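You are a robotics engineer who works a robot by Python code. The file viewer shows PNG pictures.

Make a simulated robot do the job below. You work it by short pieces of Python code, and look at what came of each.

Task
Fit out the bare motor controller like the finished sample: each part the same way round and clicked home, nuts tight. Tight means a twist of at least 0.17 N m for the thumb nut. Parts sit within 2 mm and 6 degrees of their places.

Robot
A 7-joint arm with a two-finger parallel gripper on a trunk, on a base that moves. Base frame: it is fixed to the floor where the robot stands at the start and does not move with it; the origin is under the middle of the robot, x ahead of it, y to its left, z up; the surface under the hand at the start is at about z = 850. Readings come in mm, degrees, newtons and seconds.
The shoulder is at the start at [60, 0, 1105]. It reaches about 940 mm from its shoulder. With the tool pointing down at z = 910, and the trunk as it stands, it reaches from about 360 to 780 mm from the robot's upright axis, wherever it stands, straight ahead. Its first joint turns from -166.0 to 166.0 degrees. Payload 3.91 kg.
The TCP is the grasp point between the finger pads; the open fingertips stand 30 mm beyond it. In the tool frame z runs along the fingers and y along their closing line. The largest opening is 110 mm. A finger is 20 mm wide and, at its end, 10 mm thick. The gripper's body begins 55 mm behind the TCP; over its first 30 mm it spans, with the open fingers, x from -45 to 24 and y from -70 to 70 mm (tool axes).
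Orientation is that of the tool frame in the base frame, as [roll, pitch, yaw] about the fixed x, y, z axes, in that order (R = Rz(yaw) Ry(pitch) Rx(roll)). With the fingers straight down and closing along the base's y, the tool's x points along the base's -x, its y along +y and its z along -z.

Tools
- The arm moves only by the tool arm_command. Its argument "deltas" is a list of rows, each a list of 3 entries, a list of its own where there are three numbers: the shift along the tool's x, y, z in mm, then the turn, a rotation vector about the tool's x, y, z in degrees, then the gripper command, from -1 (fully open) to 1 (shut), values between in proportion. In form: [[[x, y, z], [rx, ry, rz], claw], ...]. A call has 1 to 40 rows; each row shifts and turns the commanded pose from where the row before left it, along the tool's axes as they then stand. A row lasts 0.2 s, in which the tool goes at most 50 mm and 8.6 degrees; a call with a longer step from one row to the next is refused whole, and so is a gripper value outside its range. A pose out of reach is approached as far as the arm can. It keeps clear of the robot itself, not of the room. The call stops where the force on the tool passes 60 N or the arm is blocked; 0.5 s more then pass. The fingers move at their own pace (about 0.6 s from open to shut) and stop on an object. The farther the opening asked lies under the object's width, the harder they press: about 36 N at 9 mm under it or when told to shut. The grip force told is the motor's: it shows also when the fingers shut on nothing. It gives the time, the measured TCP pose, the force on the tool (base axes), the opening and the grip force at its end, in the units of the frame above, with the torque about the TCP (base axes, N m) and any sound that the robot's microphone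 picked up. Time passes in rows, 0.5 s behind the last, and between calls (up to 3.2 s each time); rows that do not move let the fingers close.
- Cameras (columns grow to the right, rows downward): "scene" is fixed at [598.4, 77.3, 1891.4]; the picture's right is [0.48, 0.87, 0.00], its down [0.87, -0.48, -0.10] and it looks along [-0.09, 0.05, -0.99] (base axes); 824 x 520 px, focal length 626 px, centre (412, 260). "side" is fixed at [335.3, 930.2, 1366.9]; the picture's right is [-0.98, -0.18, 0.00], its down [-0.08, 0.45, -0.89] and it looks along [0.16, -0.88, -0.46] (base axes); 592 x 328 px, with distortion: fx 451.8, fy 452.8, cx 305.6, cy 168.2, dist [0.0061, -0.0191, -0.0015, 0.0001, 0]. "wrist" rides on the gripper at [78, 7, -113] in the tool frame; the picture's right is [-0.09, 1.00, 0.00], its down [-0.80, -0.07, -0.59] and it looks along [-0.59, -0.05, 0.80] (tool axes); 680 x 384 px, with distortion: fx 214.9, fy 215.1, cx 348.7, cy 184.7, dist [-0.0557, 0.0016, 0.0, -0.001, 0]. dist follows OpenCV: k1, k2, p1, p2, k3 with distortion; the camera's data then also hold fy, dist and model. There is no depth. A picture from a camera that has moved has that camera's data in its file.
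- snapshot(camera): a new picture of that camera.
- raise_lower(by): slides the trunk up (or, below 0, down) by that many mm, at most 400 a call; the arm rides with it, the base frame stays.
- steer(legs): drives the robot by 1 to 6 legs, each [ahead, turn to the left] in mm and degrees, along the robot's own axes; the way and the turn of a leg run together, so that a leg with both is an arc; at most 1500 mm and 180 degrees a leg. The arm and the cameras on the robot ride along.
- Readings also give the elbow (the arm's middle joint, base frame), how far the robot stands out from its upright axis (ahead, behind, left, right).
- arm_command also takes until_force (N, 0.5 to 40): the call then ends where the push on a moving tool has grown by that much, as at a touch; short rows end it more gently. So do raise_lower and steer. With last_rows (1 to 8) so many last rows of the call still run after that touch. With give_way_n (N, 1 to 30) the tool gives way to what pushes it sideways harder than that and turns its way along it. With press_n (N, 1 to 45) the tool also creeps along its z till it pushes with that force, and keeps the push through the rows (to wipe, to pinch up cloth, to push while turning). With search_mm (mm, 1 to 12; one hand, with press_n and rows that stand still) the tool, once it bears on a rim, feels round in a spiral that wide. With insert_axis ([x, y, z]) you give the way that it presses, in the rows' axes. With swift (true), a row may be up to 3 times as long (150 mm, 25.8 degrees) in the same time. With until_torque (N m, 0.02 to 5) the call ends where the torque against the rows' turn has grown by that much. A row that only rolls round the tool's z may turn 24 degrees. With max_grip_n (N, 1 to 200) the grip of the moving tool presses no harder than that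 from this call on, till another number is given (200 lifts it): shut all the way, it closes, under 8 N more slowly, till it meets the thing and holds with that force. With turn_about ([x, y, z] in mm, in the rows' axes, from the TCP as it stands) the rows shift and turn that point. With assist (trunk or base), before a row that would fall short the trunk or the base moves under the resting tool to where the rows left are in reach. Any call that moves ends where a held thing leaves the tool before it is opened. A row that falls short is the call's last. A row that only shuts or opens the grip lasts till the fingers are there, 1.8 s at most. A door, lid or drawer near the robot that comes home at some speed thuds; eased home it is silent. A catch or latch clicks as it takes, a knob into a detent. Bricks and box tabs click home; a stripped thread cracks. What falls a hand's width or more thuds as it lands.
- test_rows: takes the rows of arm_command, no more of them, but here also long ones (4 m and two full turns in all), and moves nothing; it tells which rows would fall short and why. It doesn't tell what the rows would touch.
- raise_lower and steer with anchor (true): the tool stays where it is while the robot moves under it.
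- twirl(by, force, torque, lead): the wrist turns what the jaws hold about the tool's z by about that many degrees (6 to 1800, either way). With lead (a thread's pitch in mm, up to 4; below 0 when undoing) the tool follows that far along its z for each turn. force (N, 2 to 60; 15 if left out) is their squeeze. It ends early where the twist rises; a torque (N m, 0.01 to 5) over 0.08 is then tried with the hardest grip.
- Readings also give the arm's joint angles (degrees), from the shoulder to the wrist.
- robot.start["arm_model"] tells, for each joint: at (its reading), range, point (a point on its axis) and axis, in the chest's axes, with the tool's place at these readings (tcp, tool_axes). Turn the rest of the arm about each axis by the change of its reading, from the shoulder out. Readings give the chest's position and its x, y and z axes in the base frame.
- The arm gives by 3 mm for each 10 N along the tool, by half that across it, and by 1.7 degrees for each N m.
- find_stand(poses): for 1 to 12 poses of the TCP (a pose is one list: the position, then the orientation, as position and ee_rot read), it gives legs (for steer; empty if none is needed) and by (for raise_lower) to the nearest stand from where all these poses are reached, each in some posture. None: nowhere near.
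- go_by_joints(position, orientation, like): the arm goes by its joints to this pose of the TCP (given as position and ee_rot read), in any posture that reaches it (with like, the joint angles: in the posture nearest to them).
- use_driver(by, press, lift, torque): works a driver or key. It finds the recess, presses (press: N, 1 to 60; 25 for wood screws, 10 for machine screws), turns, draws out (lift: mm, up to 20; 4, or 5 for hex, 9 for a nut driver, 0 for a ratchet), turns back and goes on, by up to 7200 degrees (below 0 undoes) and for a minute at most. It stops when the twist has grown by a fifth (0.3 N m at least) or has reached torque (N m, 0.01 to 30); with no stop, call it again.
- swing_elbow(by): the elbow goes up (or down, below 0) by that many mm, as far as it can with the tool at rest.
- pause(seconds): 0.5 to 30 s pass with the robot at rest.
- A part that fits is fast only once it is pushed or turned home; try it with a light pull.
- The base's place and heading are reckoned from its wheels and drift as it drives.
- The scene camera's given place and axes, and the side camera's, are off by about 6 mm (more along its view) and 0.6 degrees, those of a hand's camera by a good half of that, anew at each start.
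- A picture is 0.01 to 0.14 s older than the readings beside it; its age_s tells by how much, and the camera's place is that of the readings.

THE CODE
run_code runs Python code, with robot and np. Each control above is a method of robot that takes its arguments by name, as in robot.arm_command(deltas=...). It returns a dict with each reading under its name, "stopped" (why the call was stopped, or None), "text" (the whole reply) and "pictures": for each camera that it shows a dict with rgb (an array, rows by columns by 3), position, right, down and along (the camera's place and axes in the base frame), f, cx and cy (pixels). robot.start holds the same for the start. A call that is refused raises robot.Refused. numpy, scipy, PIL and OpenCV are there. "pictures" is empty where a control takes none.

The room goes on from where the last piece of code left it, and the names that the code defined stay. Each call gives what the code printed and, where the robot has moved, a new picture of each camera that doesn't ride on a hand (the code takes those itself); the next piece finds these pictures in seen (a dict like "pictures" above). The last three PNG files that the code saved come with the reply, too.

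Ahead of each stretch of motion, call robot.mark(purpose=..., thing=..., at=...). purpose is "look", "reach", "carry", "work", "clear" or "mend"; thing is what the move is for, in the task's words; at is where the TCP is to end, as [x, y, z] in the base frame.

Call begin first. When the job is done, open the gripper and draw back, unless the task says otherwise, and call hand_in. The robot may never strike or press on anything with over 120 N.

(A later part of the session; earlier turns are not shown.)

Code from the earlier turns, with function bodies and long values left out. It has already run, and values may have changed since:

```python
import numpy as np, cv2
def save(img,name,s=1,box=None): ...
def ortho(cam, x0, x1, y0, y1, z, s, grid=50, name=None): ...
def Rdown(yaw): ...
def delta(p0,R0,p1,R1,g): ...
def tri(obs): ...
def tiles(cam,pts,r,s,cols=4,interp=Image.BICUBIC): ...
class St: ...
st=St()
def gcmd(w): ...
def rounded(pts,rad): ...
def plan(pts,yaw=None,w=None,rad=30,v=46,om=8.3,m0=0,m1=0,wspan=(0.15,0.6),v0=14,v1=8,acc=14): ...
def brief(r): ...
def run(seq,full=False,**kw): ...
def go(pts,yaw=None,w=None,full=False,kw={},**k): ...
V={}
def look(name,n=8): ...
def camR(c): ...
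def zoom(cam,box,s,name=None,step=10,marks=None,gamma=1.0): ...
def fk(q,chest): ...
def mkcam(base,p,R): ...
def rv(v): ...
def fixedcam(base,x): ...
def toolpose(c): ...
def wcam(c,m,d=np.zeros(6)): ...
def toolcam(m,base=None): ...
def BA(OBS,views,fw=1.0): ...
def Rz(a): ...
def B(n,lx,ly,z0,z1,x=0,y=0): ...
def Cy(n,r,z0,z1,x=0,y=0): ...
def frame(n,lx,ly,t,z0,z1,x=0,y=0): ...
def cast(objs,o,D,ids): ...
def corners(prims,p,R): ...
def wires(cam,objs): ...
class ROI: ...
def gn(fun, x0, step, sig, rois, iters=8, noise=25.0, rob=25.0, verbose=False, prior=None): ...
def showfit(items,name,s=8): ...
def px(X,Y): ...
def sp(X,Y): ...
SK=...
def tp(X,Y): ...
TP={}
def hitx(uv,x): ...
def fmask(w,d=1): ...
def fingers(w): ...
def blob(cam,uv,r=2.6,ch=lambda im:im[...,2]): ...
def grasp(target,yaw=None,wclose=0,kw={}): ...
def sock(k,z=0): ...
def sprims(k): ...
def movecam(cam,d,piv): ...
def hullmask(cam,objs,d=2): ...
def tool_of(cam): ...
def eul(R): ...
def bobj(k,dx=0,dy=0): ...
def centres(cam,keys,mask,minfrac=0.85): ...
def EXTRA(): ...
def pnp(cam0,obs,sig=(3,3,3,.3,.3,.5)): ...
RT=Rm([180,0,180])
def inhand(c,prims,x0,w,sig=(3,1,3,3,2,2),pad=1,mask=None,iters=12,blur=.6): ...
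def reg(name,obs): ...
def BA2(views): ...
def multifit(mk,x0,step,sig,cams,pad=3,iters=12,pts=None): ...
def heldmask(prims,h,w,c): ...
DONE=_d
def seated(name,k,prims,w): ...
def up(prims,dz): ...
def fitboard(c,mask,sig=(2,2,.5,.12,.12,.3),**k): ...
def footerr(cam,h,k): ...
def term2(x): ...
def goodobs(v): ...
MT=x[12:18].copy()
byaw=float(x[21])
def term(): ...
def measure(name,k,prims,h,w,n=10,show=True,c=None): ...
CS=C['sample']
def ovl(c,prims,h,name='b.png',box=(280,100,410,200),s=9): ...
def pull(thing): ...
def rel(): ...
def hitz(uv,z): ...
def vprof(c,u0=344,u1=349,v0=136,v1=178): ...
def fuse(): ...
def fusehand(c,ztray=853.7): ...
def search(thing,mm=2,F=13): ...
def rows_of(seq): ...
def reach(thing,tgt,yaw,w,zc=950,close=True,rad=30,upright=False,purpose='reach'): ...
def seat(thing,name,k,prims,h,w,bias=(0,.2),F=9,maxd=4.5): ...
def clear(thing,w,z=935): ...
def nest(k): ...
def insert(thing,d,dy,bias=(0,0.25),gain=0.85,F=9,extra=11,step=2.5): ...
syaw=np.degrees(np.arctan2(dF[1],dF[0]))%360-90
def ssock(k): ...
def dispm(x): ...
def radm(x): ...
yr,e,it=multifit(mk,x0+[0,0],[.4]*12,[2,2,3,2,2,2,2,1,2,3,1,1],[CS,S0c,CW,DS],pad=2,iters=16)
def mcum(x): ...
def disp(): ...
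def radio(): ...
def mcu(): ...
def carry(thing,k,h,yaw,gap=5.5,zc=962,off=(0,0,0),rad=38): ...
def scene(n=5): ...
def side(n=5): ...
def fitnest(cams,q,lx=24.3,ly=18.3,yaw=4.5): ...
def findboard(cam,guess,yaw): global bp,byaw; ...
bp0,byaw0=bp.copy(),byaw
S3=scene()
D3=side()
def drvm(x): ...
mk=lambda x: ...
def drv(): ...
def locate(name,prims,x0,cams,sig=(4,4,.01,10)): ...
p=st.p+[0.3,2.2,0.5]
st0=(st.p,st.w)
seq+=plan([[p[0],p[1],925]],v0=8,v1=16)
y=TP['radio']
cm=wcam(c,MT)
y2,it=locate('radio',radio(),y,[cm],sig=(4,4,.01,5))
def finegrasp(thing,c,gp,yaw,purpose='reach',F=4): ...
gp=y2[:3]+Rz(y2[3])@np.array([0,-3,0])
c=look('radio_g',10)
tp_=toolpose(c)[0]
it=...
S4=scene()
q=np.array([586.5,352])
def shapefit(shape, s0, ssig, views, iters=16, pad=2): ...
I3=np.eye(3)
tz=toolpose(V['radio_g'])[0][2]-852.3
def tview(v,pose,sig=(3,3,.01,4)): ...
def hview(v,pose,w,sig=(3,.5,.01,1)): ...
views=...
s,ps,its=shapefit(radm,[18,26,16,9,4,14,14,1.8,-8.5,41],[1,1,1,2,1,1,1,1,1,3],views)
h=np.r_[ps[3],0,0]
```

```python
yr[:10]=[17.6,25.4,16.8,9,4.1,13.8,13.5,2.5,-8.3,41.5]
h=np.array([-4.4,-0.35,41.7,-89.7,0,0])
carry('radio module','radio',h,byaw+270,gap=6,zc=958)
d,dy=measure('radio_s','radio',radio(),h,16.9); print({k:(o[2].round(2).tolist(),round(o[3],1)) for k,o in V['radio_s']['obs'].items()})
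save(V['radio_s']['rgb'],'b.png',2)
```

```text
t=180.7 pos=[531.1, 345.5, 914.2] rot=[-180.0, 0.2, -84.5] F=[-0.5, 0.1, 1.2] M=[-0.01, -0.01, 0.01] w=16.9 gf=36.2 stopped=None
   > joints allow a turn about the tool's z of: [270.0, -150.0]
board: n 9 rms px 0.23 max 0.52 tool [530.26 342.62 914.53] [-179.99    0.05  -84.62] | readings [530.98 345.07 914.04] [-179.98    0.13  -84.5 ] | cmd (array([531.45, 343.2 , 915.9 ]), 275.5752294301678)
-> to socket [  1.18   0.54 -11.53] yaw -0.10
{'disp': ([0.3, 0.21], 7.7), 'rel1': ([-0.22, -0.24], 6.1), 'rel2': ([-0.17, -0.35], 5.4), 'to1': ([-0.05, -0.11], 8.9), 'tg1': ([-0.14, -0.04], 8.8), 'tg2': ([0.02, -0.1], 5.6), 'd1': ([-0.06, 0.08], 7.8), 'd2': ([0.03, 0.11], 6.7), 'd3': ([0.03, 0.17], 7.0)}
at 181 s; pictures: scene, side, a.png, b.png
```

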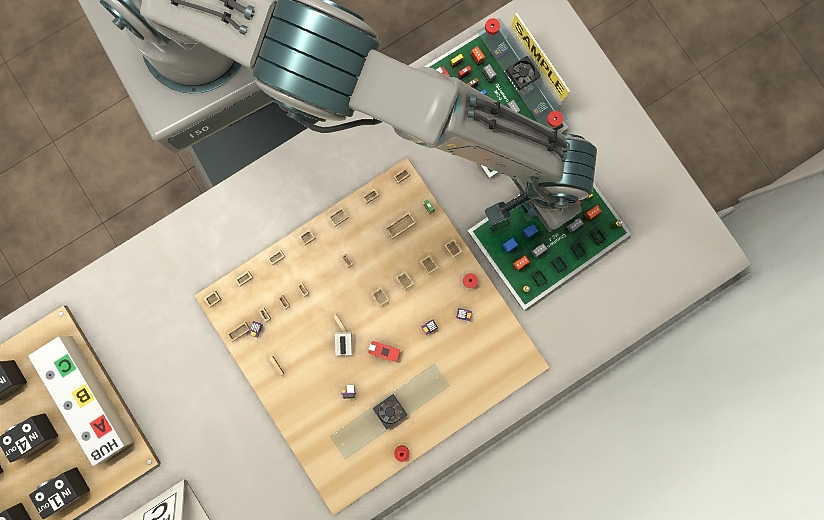

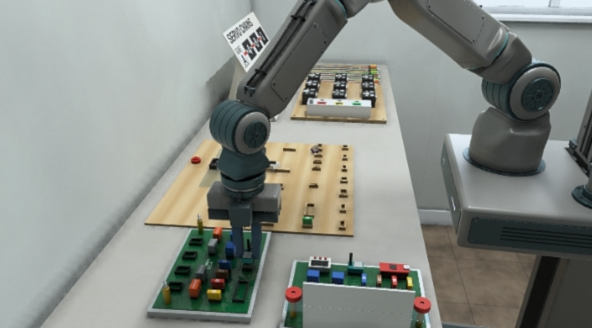

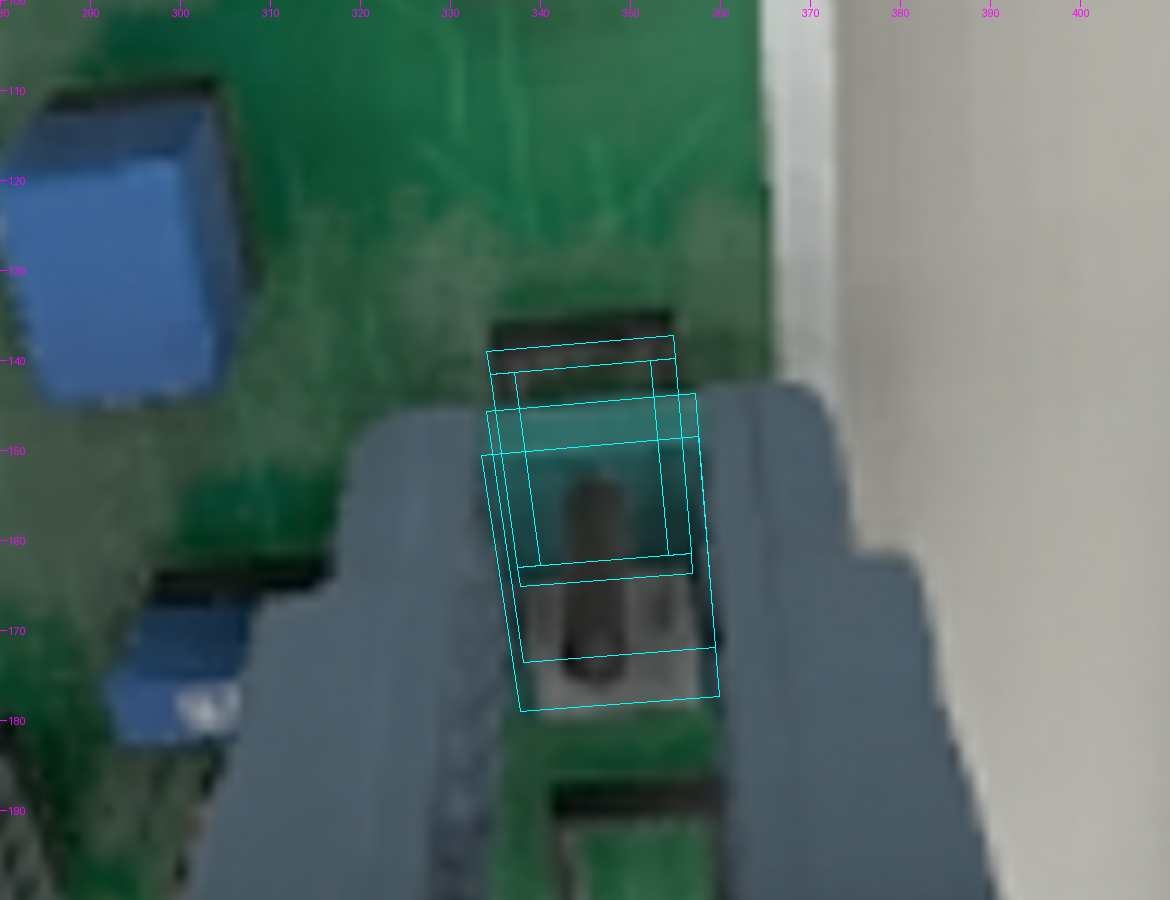

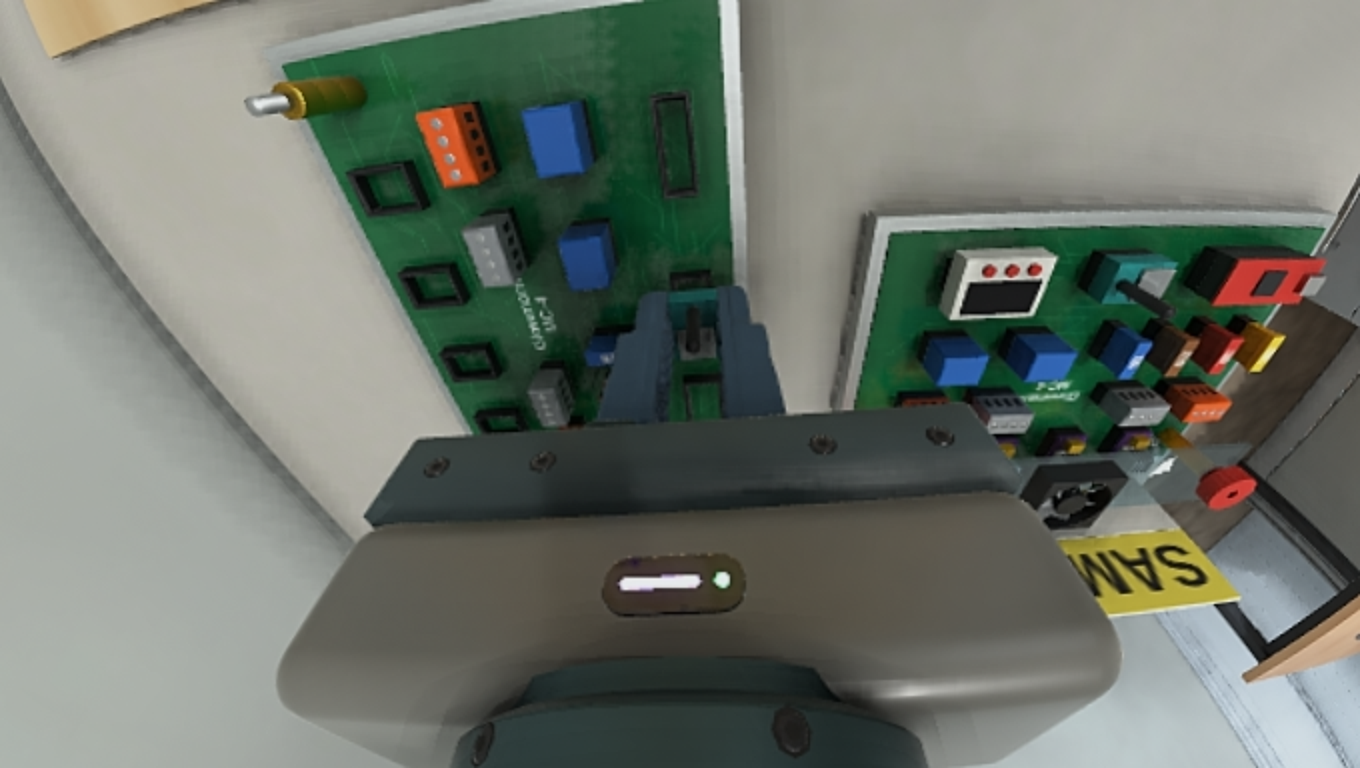

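```python
def press(thing,name,k,prims,h,w,d,dy,bias=(0,.2),F=9):
    n=max(np.hypot(*d[:2]),1e-3); r=insert(thing,d,dy,bias=bias,gain=max(.65,1-.35/n),F=F); st.searched=False
    if 'snap' not in r['text'] and 'a touch' in r['text']:
        d2,_=measure(name+'_rim',k,prims,h,w,n=6)
        if np.hypot(*d2[:2])<2.2 and -8.5<d2[2]: r=search(thing); st.searched=True
    ok=False
    if 'snap' in r['text']: ok=pull(thing)
    measure(name+'_in',k,prims,h,w,n=6); return ok
ok=press('radio module','radio','radio',radio(),h,16.9,d,dy,bias=(0,-0.1))
```

```text
t=183.0 pos=[531.8, 344.6, 908.2] rot=[-180.0, 0.2, -84.4] F=[-1.4, -0.7, 5.6] M=[0.01, 0.06, 0.01] w=16.9 gf=36.2 stopped=None
   > joints allow a turn about the tool's z of: [270.0, -150.0]
   > a touch in row 7; it went on from row 12
sank 6.0 of 11.5
board: n 8 rms px 0.27 max 0.72 tool [531.2  342.59 908.08] [179.99   0.08 -84.54] | readings [531.68 344.87 907.83] [-179.98    0.18  -84.44] | cmd (array([532.23, 343.59, 906.22]), 275.5752294301678)
-> to socket [ 0.25  0.55 -5.08] yaw -0.18
t=186.0 pos=[531.0, 344.1, 903.6] rot=[-179.5, 0.1, -84.5] F=[0.2, 0.6, 0.4] M=[0.03, 0.01, 0.04] w=16.9 gf=36.0 stopped=stopped in row 2: it sank and bears again, or is held from two sides; the commanded pose is now the measured one
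   > mean force: [-0.67, -0.28, 7.44]
   > joints allow a turn about the tool's z of: [270.0, -150.0]
   > the tool went since the first touch: [-0.3, -0.4, -5.2]
   > heard: snap
   > stopped in row 2: it sank and bears again, or is held from two sides; the commanded pose is now the measured one
t=187.2 pos=[531.0, 344.2, 903.6] rot=[-179.5, 0.0, -84.5] F=[-0.4, -1.5, 0.4] M=[-0.06, 0.05, 0.02] w=16.9 gf=36.1 stopped=stopped in row 4: the force on the tool changed by as much as was asked; the commanded pose now lies on the row's line, as far along as the tool got
   > joints allow a turn about the tool's z of: [270.0, -150.0]
   > stopped in row 4: the force on the tool changed by as much as was asked; the commanded pose now lies on the row's line, as far along as the tool got
pull: rose 0.0, now -0.4 N HOLDS
board: n 8 rms px 0.27 max 0.67 tool [530.9  342.36 902.9 ] [-179.5    -0.17  -84.58] | readings [531.48 344.43 902.54] [-179.46   -0.06  -84.54] | cmd (array([531. , 344.1, 903.6]), 275.5752294301678)
-> to socket [0.16 0.93 0.11] yaw -0.14
at 187 s; pictures: scene, side, a.png
```

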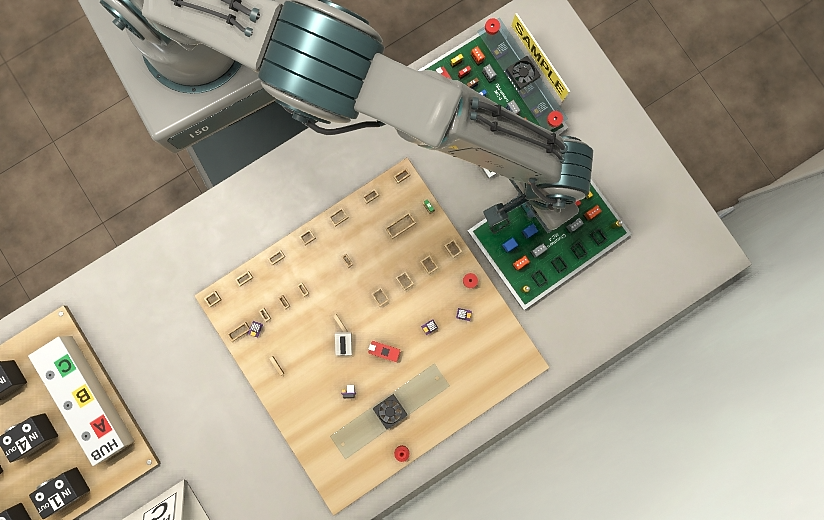

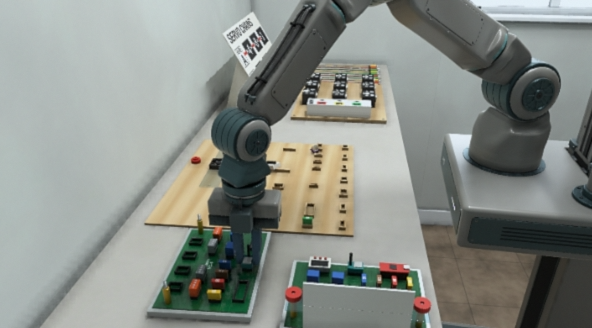

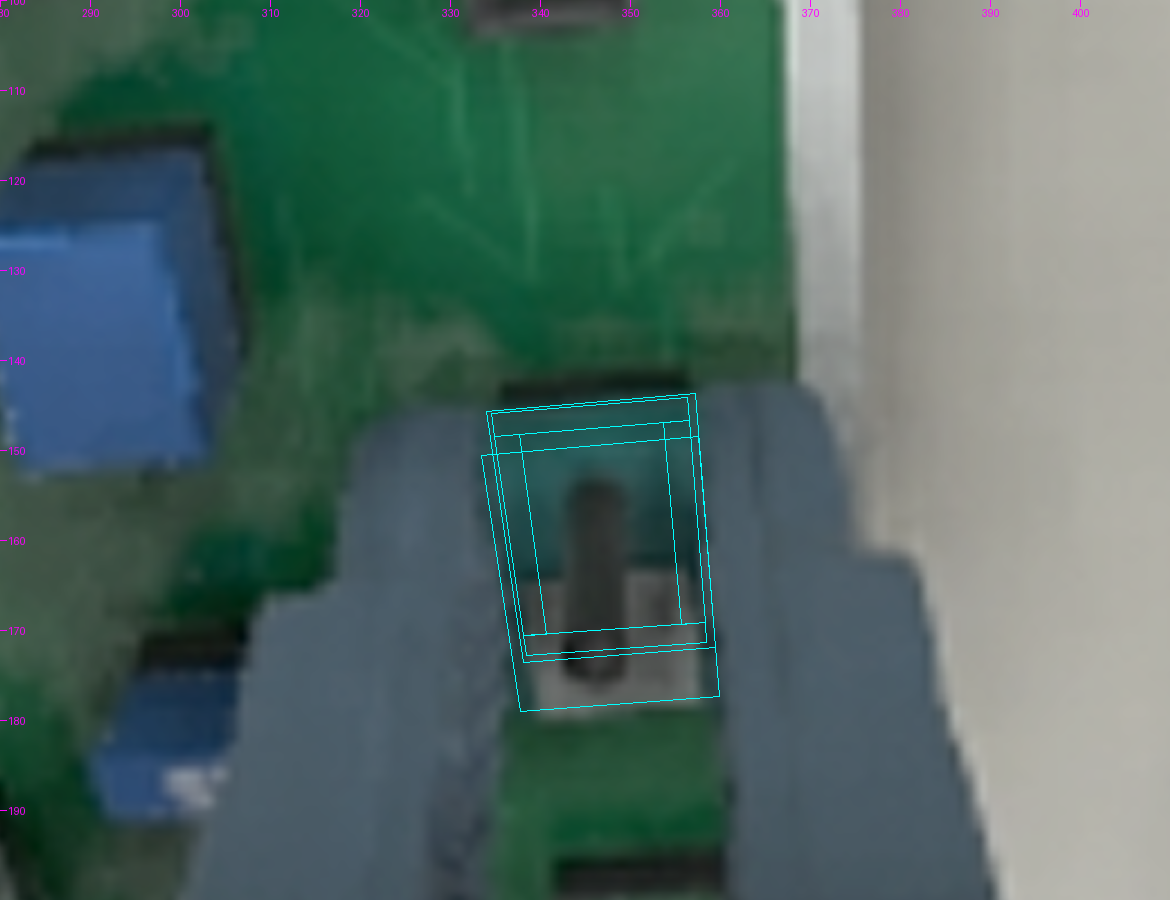

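```python
DONE['radio']=radio()
# refine the seated shapes that now serve as landmarks (board as it stood in those pictures)
def seatedfit(shape,s0,ssig,pairs):
    rr=[]
    for v,k in pairs:
        cm=V[v]['cb']; p=bp0+Rz(byaw0)@np.array([SK[k][0],SK[k][1],0]); a=ROI(cm,corners(shape(s0),p,Rz(byaw0)),pad=3,mask=fmask(V[v]['gw'],2))
        if a.ok: rr.append((a,cm,k,p))
    mk=lambda x,k,p:[(shape(x),p,Rz(byaw0)),(sprims(k),bp0,Rz(byaw0))]
    x,sd,e=gn(lambda x:[a.res(cm,mk(x,k,p)) for a,cm,k,p in rr],s0,[.4]*len(s0),ssig,[a for a,*_ in rr],noise=12,iters=14); print(x,round(e,1)); return x
x_=seatedfit(lambda x:[B('body',x[0],x[1],x[2],x[3])],[14.4,18.6,8.6,23.6],[1,1,2,2],[('f15_s','rel1'),('f75_s','rel2'),('f10_s','rel2'),('f20_s','rel1'),('gB_s2','rel1'),('f15_in2','rel2')])
DONE['rel1']=DONE['rel2']=[B('body',*x_)]
x_=seatedfit(lambda x:[B('head',x[0],x[1],x[2]-3,x[2]),B('body',x[3],x[4],x[5],x[2]-3)],[19.7,6.5,22,18.4,5.5,8],[1,1,2,1,1,2],[('f20_s','f15'),('f20_s','f75'),('f10_s','f15'),('f20_in','f15'),('f20_in','f75')])
for k in('f15','f75','f10','f20'): DONE[k]=[B('head',x_[0],x_[1],x_[2]-3,x_[2]),B('body',x_[3],x_[4],x_[5],x_[2]-3),B('txt',6,4,x_[2],x_[2]+.05)]
r=clear('radio module',25,945)
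if 'pop' not in r['text']:
    y=TP['mcu']; reach('controller module',[y[0],y[1],894],y[3]+90,33,zc=958,upright=True)
    c=look('mcu_g',10); tp_=toolpose(c)[0]; print(tp_,st.p)
    def mcu(): return mcum([21,48.2,17.6,16,-1.6,12,20.5,8.8,9.8,3.2])
    for sg in(.01,3):
        h,e,it=inhand(c,mcu(),[0,-.4,tp_[2]-853,90,0,0],20.8,sig=(3,.5,sg,1,.01,.01),iters=20,pad=2); print(h,e)
    ovl(c,mcu(),h,box=(295,110,400,210),s=11)
```

```text
[14.74 18.45  8.83 23.69] 7.8
[19.75  6.42 21.63 18.74  5.5   7.6 ] 18.3
t=188.8 pos=[531.9, 345.8, 944.0] rot=[-179.5, 0.0, -84.5] F=[-0.4, 1.0, 0.0] M=[0.02, -0.03, 0.01] w=25.1 gf=0.1 stopped=None
   > joints allow a turn about the tool's z of: [270.0, -150.0]
t=192.0 pos=[625.2, 24.1, 895.4] rot=[-179.9, 0.0, -137.0] F=[0.5, 0.3, -0.2] M=[-0.01, -0.03, -0.01] w=19.6 gf=36.8 stopped=None
   > joints allow a turn about the tool's z of: [250.0, -170.0]
[625.06  23.77 894.71] [624.34  23.86 894.  ]
[-1.05 -0.44 41.71 89.89  0.    0.  ] 9.464194262357276
[-1.06 -0.45 41.65 89.91  0.01 -0.  ] 9.414308401409823
at 192 s; pictures: scene, side, b.png
```

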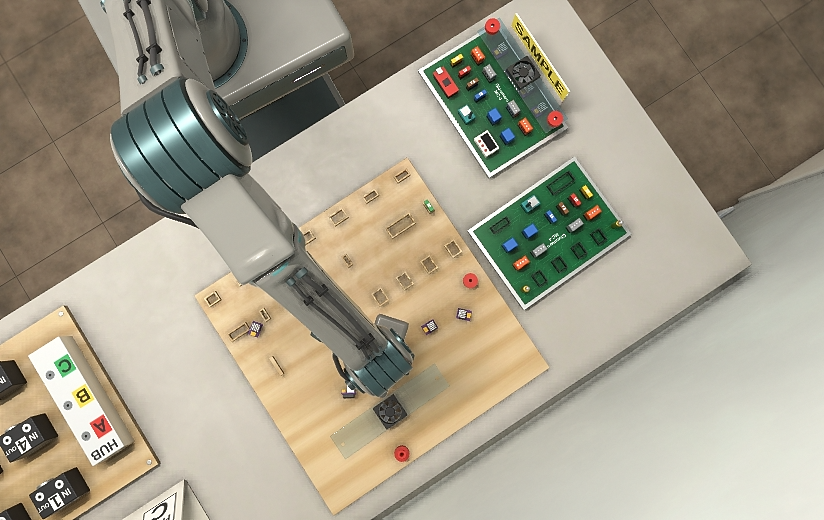

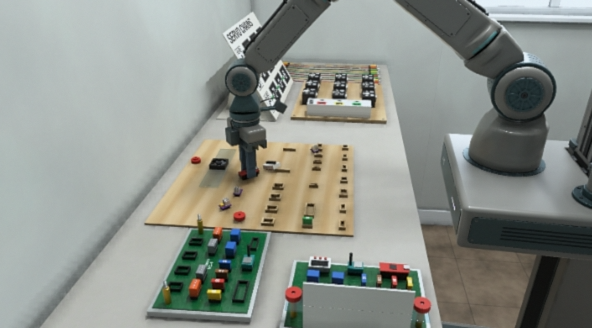

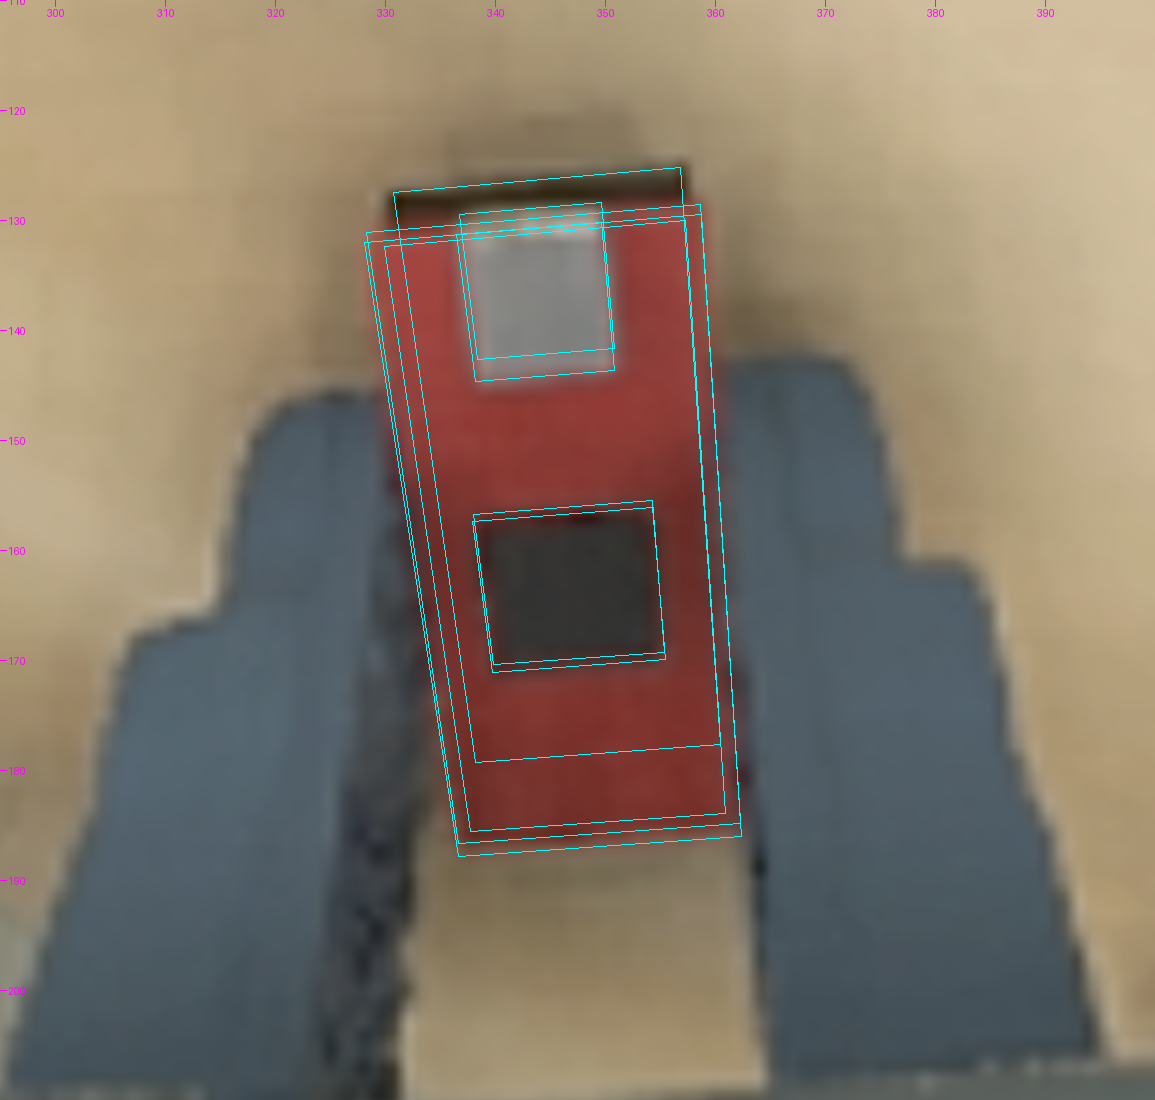

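```python
carry('controller module','mcu',h,byaw+90,gap=6,zc=962)
print(st.r['stopped'])
c=look('mcu_s',10)
h2,e,it=inhand(c,mcu(),h,19.6+1.4); print(h2,e)
d,dy=measure('mcu_s','mcu',mcu(),h,21,c=c)
save(c['rgb'],'c.png') if False else None
```

```text
t=196.2 pos=[526.7, 412.5, 914.3] rot=[179.9, -0.1, 95.8] F=[1.0, 0.4, -0.7] M=[0.01, 0.05, 0.0] w=19.6 gf=36.1 stopped=None
   > joints allow a turn about the tool's z of: [80.0, -330.0]
None
[-1.55  0.87 42.91 90.42  0.42 -4.24] 21.822430080981572
board: n 5 rms px 0.26 max 0.51 tool [526.5  412.64 914.81] [179.83  -0.1   95.82] | readings [525.73 413.13 914.67] [179.86  -0.1   95.75] | cmd (array([525.49, 412.41, 915.85]), 95.57522943016781)
-> to socket [ -1.13  -0.32 -11.86] yaw -0.15
at 196 s; pictures: scene, side, a.png
```

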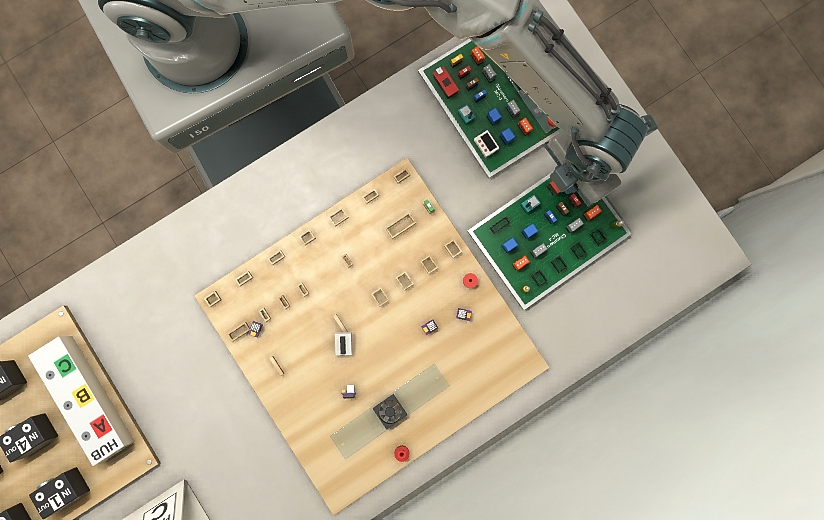

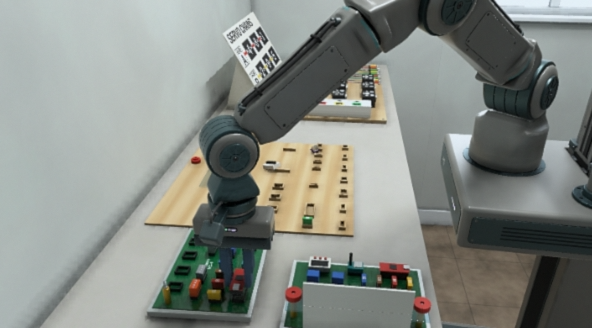

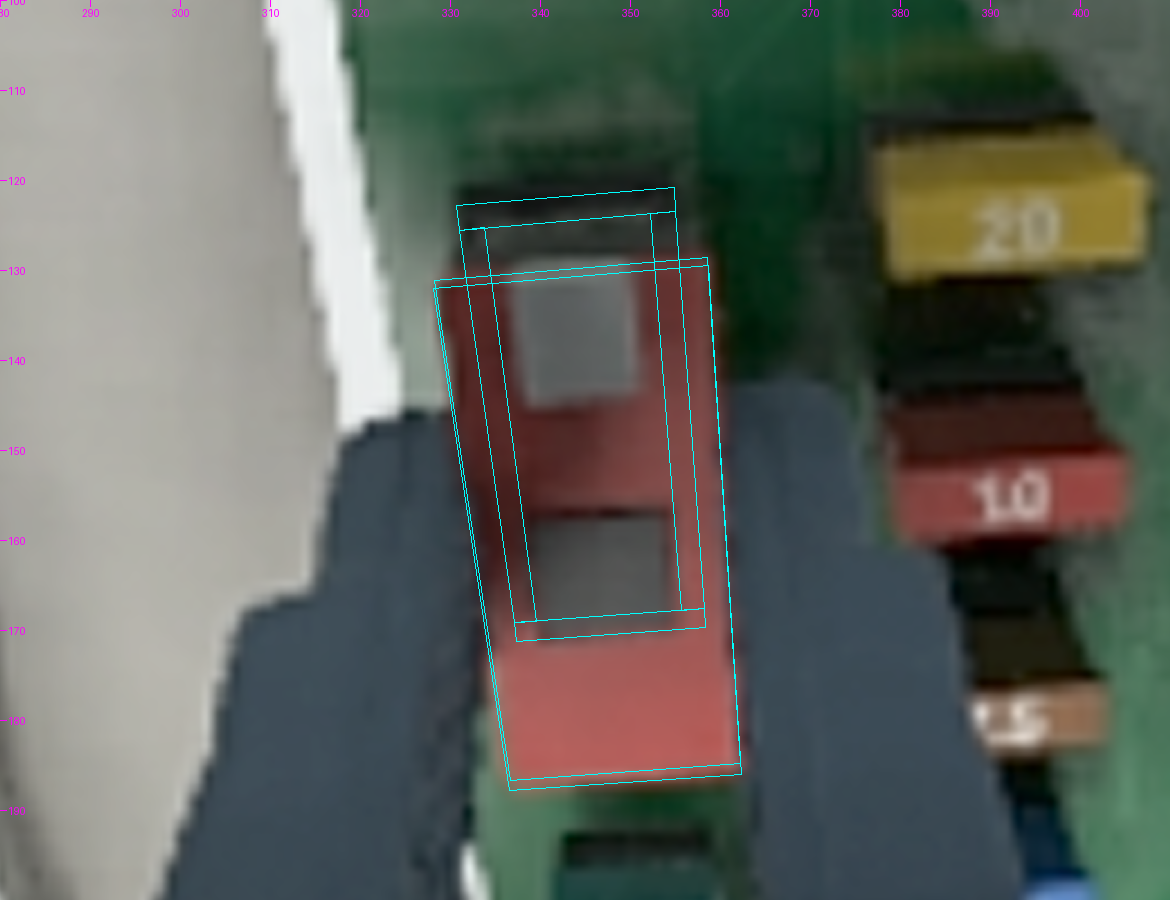

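```python
ok=press('controller module','mcu','mcu',mcu(),h,21,d,dy,bias=(0,0))
print(ok)
```

```text
t=198.6 pos=[524.7, 412.6, 908.0] rot=[180.0, -0.2, 95.8] F=[-1.7, -0.5, 4.5] M=[0.0, 0.09, 0.0] w=19.6 gf=35.9 stopped=None
   > joints allow a turn about the tool's z of: [80.0, -330.0]
   > a touch in row 7; it went on from row 12
sank 6.3 of 11.9
board: n 5 rms px 0.22 max 0.46 tool [525.18 412.22 907.94] [179.91  -0.21  95.95] | readings [524.99 412.64 907.74] [179.94  -0.22  95.82] | cmd (array([524.7 , 412.18, 906.35]), 95.57522943016781)
-> to socket [ 0.26  0.03 -4.99] yaw -0.28
t=203.2 pos=[524.3, 413.3, 901.7] rot=[178.7, 0.5, 95.5] F=[-1.0, -0.1, 1.6] M=[0.1, 0.06, -0.01] w=19.6 gf=36.0 stopped=stopped in row 2: it sank and bears again, or is held from two sides; the commanded pose is now the measured one
   > mean force: [-1.58, -1.42, 7.53]
   > joints allow a turn about the tool's z of: [80.0, -330.0]
   > the tool went since the first touch: [-0.7, -0.2, -5.3]
   > heard: snap
   > stopped in row 2: it sank and bears again, or is held from two sides; the commanded pose is now the measured one
t=204.9 pos=[524.2, 413.4, 901.9] rot=[178.7, 0.7, 95.6] F=[0.0, -0.6, -1.2] M=[0.03, 0.08, -0.02] w=19.6 gf=36.0 stopped=stopped in row 6: the force on the tool changed by as much as was asked; the commanded pose now lies on the row's line, as far along as the tool got
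   > joints allow a turn about the tool's z of: [80.0, -330.0]
   > stopped in row 6: the force on the tool changed by as much as was asked; the commanded pose now lies on the row's line, as far along as the tool got
pull: rose 0.2, now 1.2 N HOLDS
board: n 5 rms px 0.22 max 0.49 tool [524.45 411.91 902.37] [178.62   0.7   95.65] | readings [524.78 413.05 902.17] [178.66   0.7   95.59] | cmd (array([524.3, 413.3, 901.9]), 95.57522943016781)
-> to socket [-0.    0.9   0.56] yaw -0.00
True
at 205 s; pictures: scene, side, a.png
```

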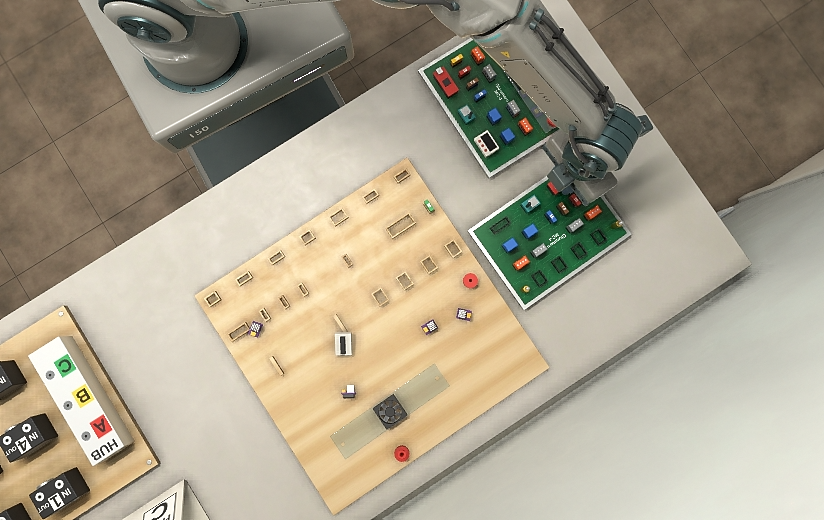

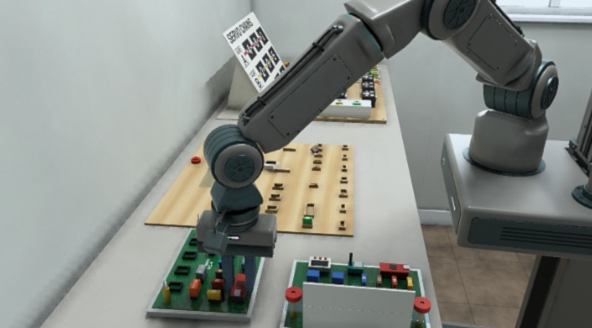

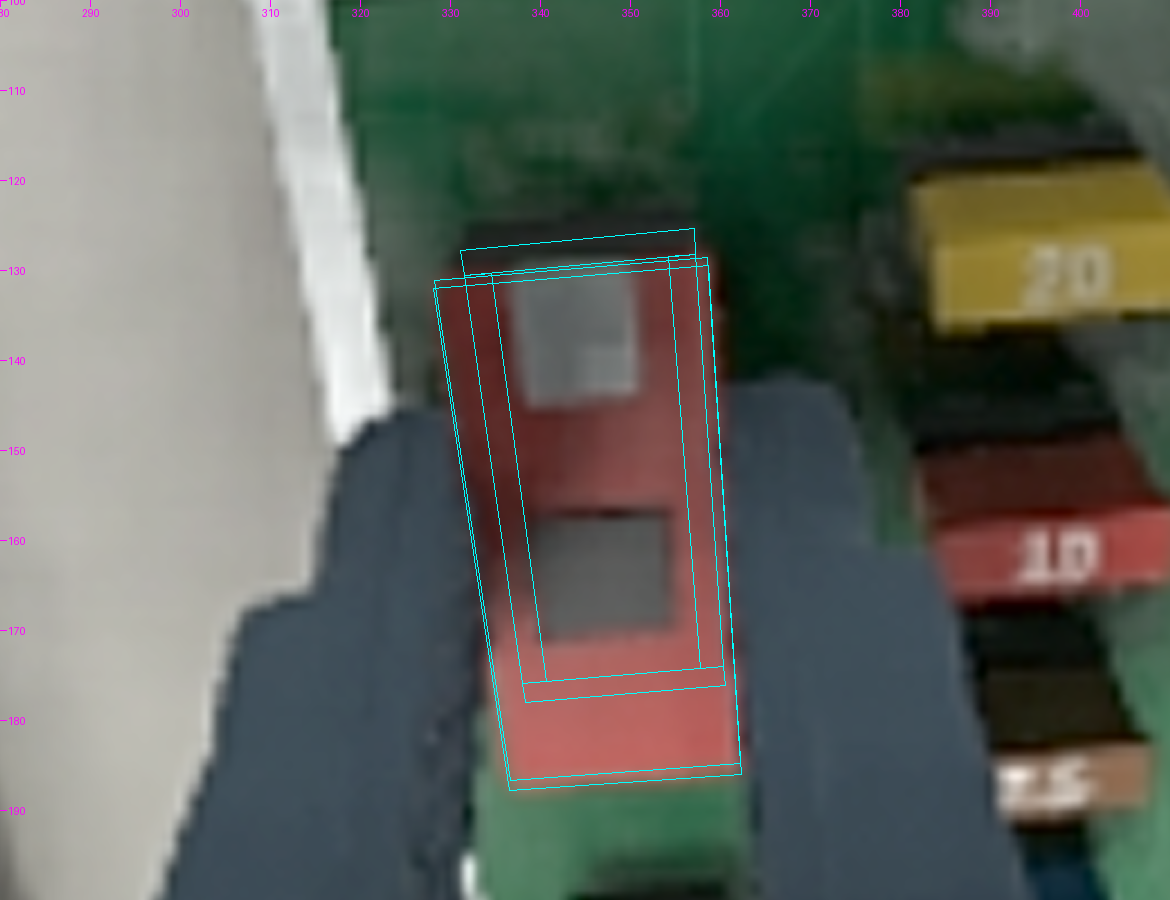

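```python
DONE['mcu']=mcu()
print(drv()); print(disp()); print(TP); print(SK); print(DONE.keys())
print(sprims('d1'),sprims('disp'))
S4=scene(8)
ortho(S4,440,820,-200,250,858,2.6,name='a.png')
print(list(V.keys()))
```

```text
[('b', 'pcb', (-11.6, 11.6), (-8.5, 8.5), (7.2, 8.8)), ('b', 'plug', (-9.0, 9.0), (-6.0, 6.0), (1, 7.2)), ('b', 'sink', (-2.15, 9.35), (-5.65, 5.65), (8.8, 20.3)), ('b', 'pot', (-10.3, -4.1), (-3.75, 3.75), (8.8, 13.5))]
[('b', 'body', (np.float64(-12.997095880124943), np.float64(12.997095880124943)), (np.float64(-18.047350757593847), np.float64(18.047350757593847)), (np.float64(8.989075617204369), np.float64(18.067811929954562))), ('b', 'scr', (np.float64(-4.280525006111411), np.float64(10.486070988194808)), (np.float64(-14.92351319959352), np.float64(14.92351319959352)), (np.float64(18.067811929954562), np.float64(18.26781192995456))), ('c', 'btn', (np.float64(-8.682203382429707), -9), 2.2, (np.float64(18.067811929954562), np.float64(20.276709061731584))), ('c', 'btn', (np.float64(-8.682203382429707), 0), 2.2, (np.float64(18.067811929954562), np.float64(20.276709061731584))), ('c', 'btn', (np.float64(-8.682203382429707), 9), 2.2, (np.float64(18.067811929954562), np.float64(20.276709061731584)))]
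{'oA': array([385.67, 189.68, 852.6 ,   4.1 ]), 'oB': array([389.98, 127.15, 877.32,   3.62]), 'gA': array([402.83, -58.39, 877.15,   3.72]), 'gB': array([ 405.67, -119.23,  878.  ,    4.4 ]), 'rA': array([399.08,   2.33, 876.77,   3.73]), 'rB': array([ 410.67, -179.52,  877.29,    3.72]), 'f15': array([464.58,  41.23, 876.09,   4.45]), 'f75': array([470.  , -44.13, 875.87,   5.02]), 'f10': array([472.78, -81.01, 875.55,   4.17]), 'f20': array([ 475.28, -118.07,  875.21,    3.65]), 'disp': array([ 478.35, -167.87,  854.07,  183.95]), 'radio': array([489.58, 149.31, 852.49,  48.25]), 'mcu': array([624.34,  23.86, 853.7 , 132.94]), 'dA': array([635.62, 165.4 , 853.7 , 228.03]), 'dB': array([626.56, 106.26, 853.7 ,  90.26]), 'dC': array([ 492.42, -140.36,  853.7 ,  125.56]), 'dD': array([ 611.84, -124.96,  852.6 ,    0.  ]), 'nutA': array([597.95, 188.09, 852.6 ,   0.  ]), 'nutB': array([774.39, -30.84, 852.6 ,   0.  ]), 'fan': array([708.35, -39.08, 852.6 ,   0.  ]), 'hole+': array([703.13,  52.79, 852.6 ,   0.  ]), 'hole-': array([ 713.92, -130.37,  852.6 ,    0.  ])}
{'disp': (-56, -62, 12.8, 32.8), 'radio': (-56, -2, 16.8, 24.8), 'mcu': (-56, 62, 18.8, 44.8), 'rel1': (-20, -70, 14.8, 18.8), 'rel2': (-20, -30, 14.8, 18.8), 'f15': (-20, 12, 18.8, 7.2), 'f75': (-20, 36, 18.8, 7.2), 'f10': (-20, 60, 18.8, 7.2), 'f20': (-20, 84, 18.8, 7.2), 'to1': (14, -72, 10.8, 22.8), 'tg1': (14, -36, 10.8, 22.8), 'tg2': (14, 36, 10.8, 22.8), 'to2': (14, 72, 10.8, 22.8), 'd1': (52, -60, 22.8, 16.8), 'd2': (52, -20, 22.8, 16.8), 'd3': (52, 20, 22.8, 16.8), 'd4': (52, 60, 22.8, 16.8)}
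dict_keys(['to1', 'to2', 'tg2', 'rel1', 'tg1', 'rel2', 'f15', 'f75', 'f10', 'f20', 'radio', 'mcu'])
[('b', 's', (40.6, 63.4), (-53.800000000000004, -51.6), (0, 6.9)), ('b', 's', (40.6, 63.4), (-68.4, -66.20000000000002), (0, 6.9)), ('b', 's', (61.199999999999996, 63.4), (-66.2, -53.8), (0, 6.9)), ('b', 's', (40.6, 42.800000000000004), (-66.2, -53.8), (0, 6.9))] [('b', 's', (-62.4, -49.6), (-47.800000000000004, -45.6), (0, 6.9)), ('b', 's', (-62.4, -49.6), (-78.4, -76.20000000000002), (0, 6.9)), ('b', 's', (-51.800000000000004, -49.6), (-76.2, -47.8), (0, 6.9)), ('b', 's', (-62.4, -60.199999999999996), (-76.2, -47.8), (0, 6.9))]
['start', 'sample', 'oA_h', 'oA_h2', 'oA_g', 'oA_s', 'oA_s2', 'oA_s3', 'oA_done', 'oB_g', 'oB_s', 'oB_in', 'oB_in2', 'oB_in3', 'oB_done', 'gA_g', 'gA_s', 'gA_in', 'gB_g', 'gB_s', 'gB_in', 'rB_g', 'rB_s', 'rB_in', 'gB_g2', 'gB_s2', 'gB_in2', 'rA_g', 'rA_s', 'rA_in', 'f15_g', 'f15_s', 'f15_in', 'f15_in2', 'f75_g', 'f75_s', 'f75_in', 'f10_g', 'f10_s', 'f10_in', 'f20_g', 'f20_s0', 'f20_s', 'f20_rim', 'f20_in', 'disp_g', 'disp_s', 'mis', 'nest_h', 'nest_g', 'sock_h', 'radio_h', 'radio_g', 'radio_s', 'radio_rim', 'radio_in', 'mcu_g', 'mcu_s', 'mcu_rim', 'mcu_in']
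at 205 s; pictures: a.png
```

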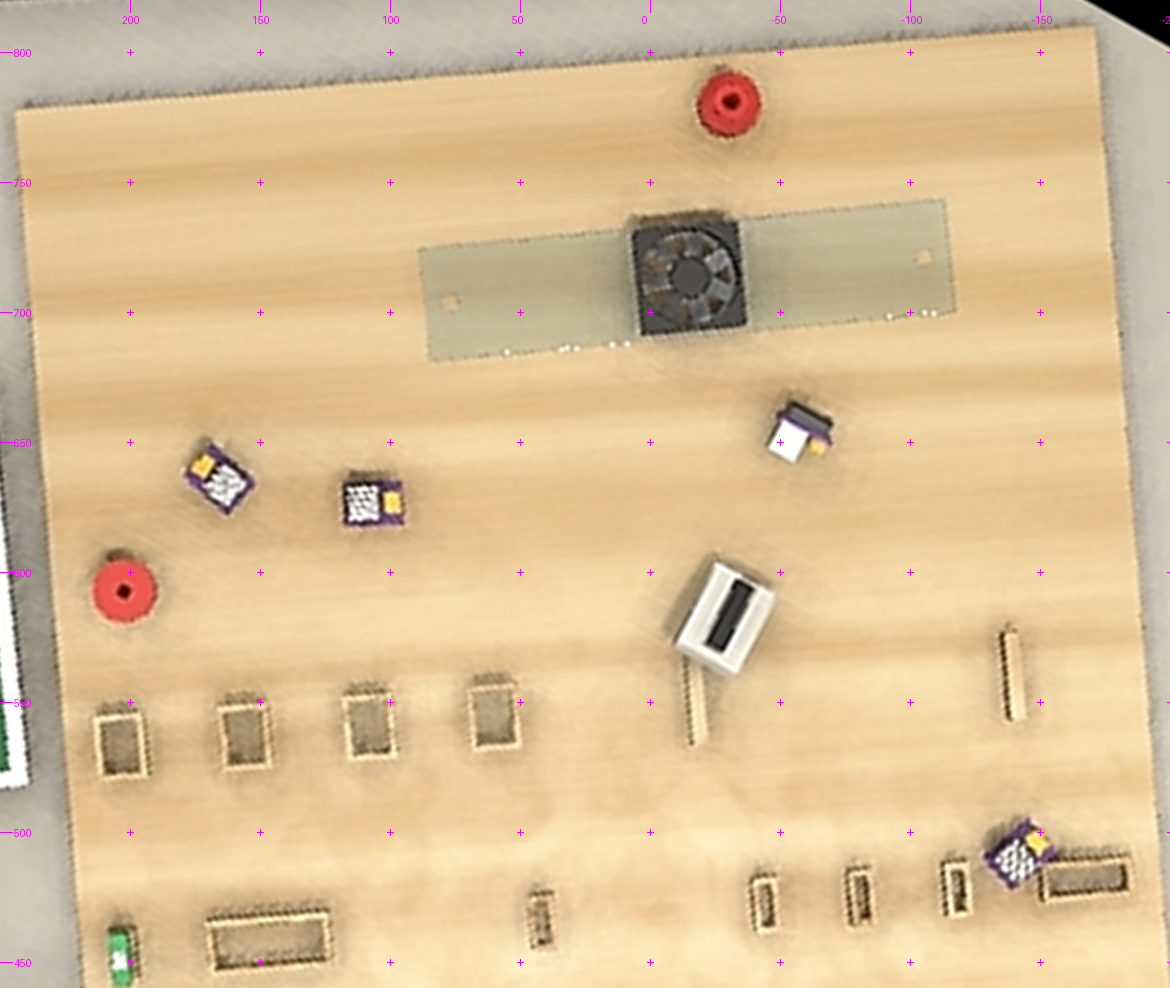

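```python
def dgp(k,z=895.5,ox=2.0):
    x=TP[k]; return np.r_[x[:2]+(Rz(x[3])@np.array([ox,0,0]))[:2],z]
def drvs(): return [(p[0],p[1],p[2],p[3],(p[4][0]+1.4,p[4][1]+1.4)) for p in drv()]
clear('controller module',25,938)
reach('driver',dgp('dA',908),TP['dA'][3]-180,26,zc=955,close=False,upright=True)
c=look('dA_h',8); cw=wcam(c,MT); cw['gw']=c['gw']
y,it=locate('dA',drv(),TP['dA'],[cw],sig=(4,4,1,10)); showfit(it,'b.png')
zoom(c,(280,100,410,200),9,'a.png',gamma=.7,marks=wires(cw,[(drv(),y[:3],Rz(y[3]))]))
print(toolpose(c)[0],eul(toolpose(c)[1]))
```

```text
t=206.5 pos=[523.0, 414.5, 939.5] rot=[178.7, 0.7, 95.6] F=[-0.4, 0.6, 0.0] M=[0.01, -0.02, -0.01] w=24.9 gf=0.1 stopped=None
   > joints allow a turn about the tool's z of: [80.0, -330.0]
t=208.9 pos=[632.7, 163.1, 909.0] rot=[180.0, -0.1, 48.0] F=[0.6, 0.6, -0.5] M=[-0.02, 0.01, 0.0] w=24.9 gf=0.1 stopped=None
   > joints allow a turn about the tool's z of: [60.0, -360.0]
dA [633.7  164.95 852.28 228.03] 21.4
[632.38 163.67 909.43] [179.98  -0.1   48.06]
at 209 s; pictures: scene, side, b.png, a.png
```

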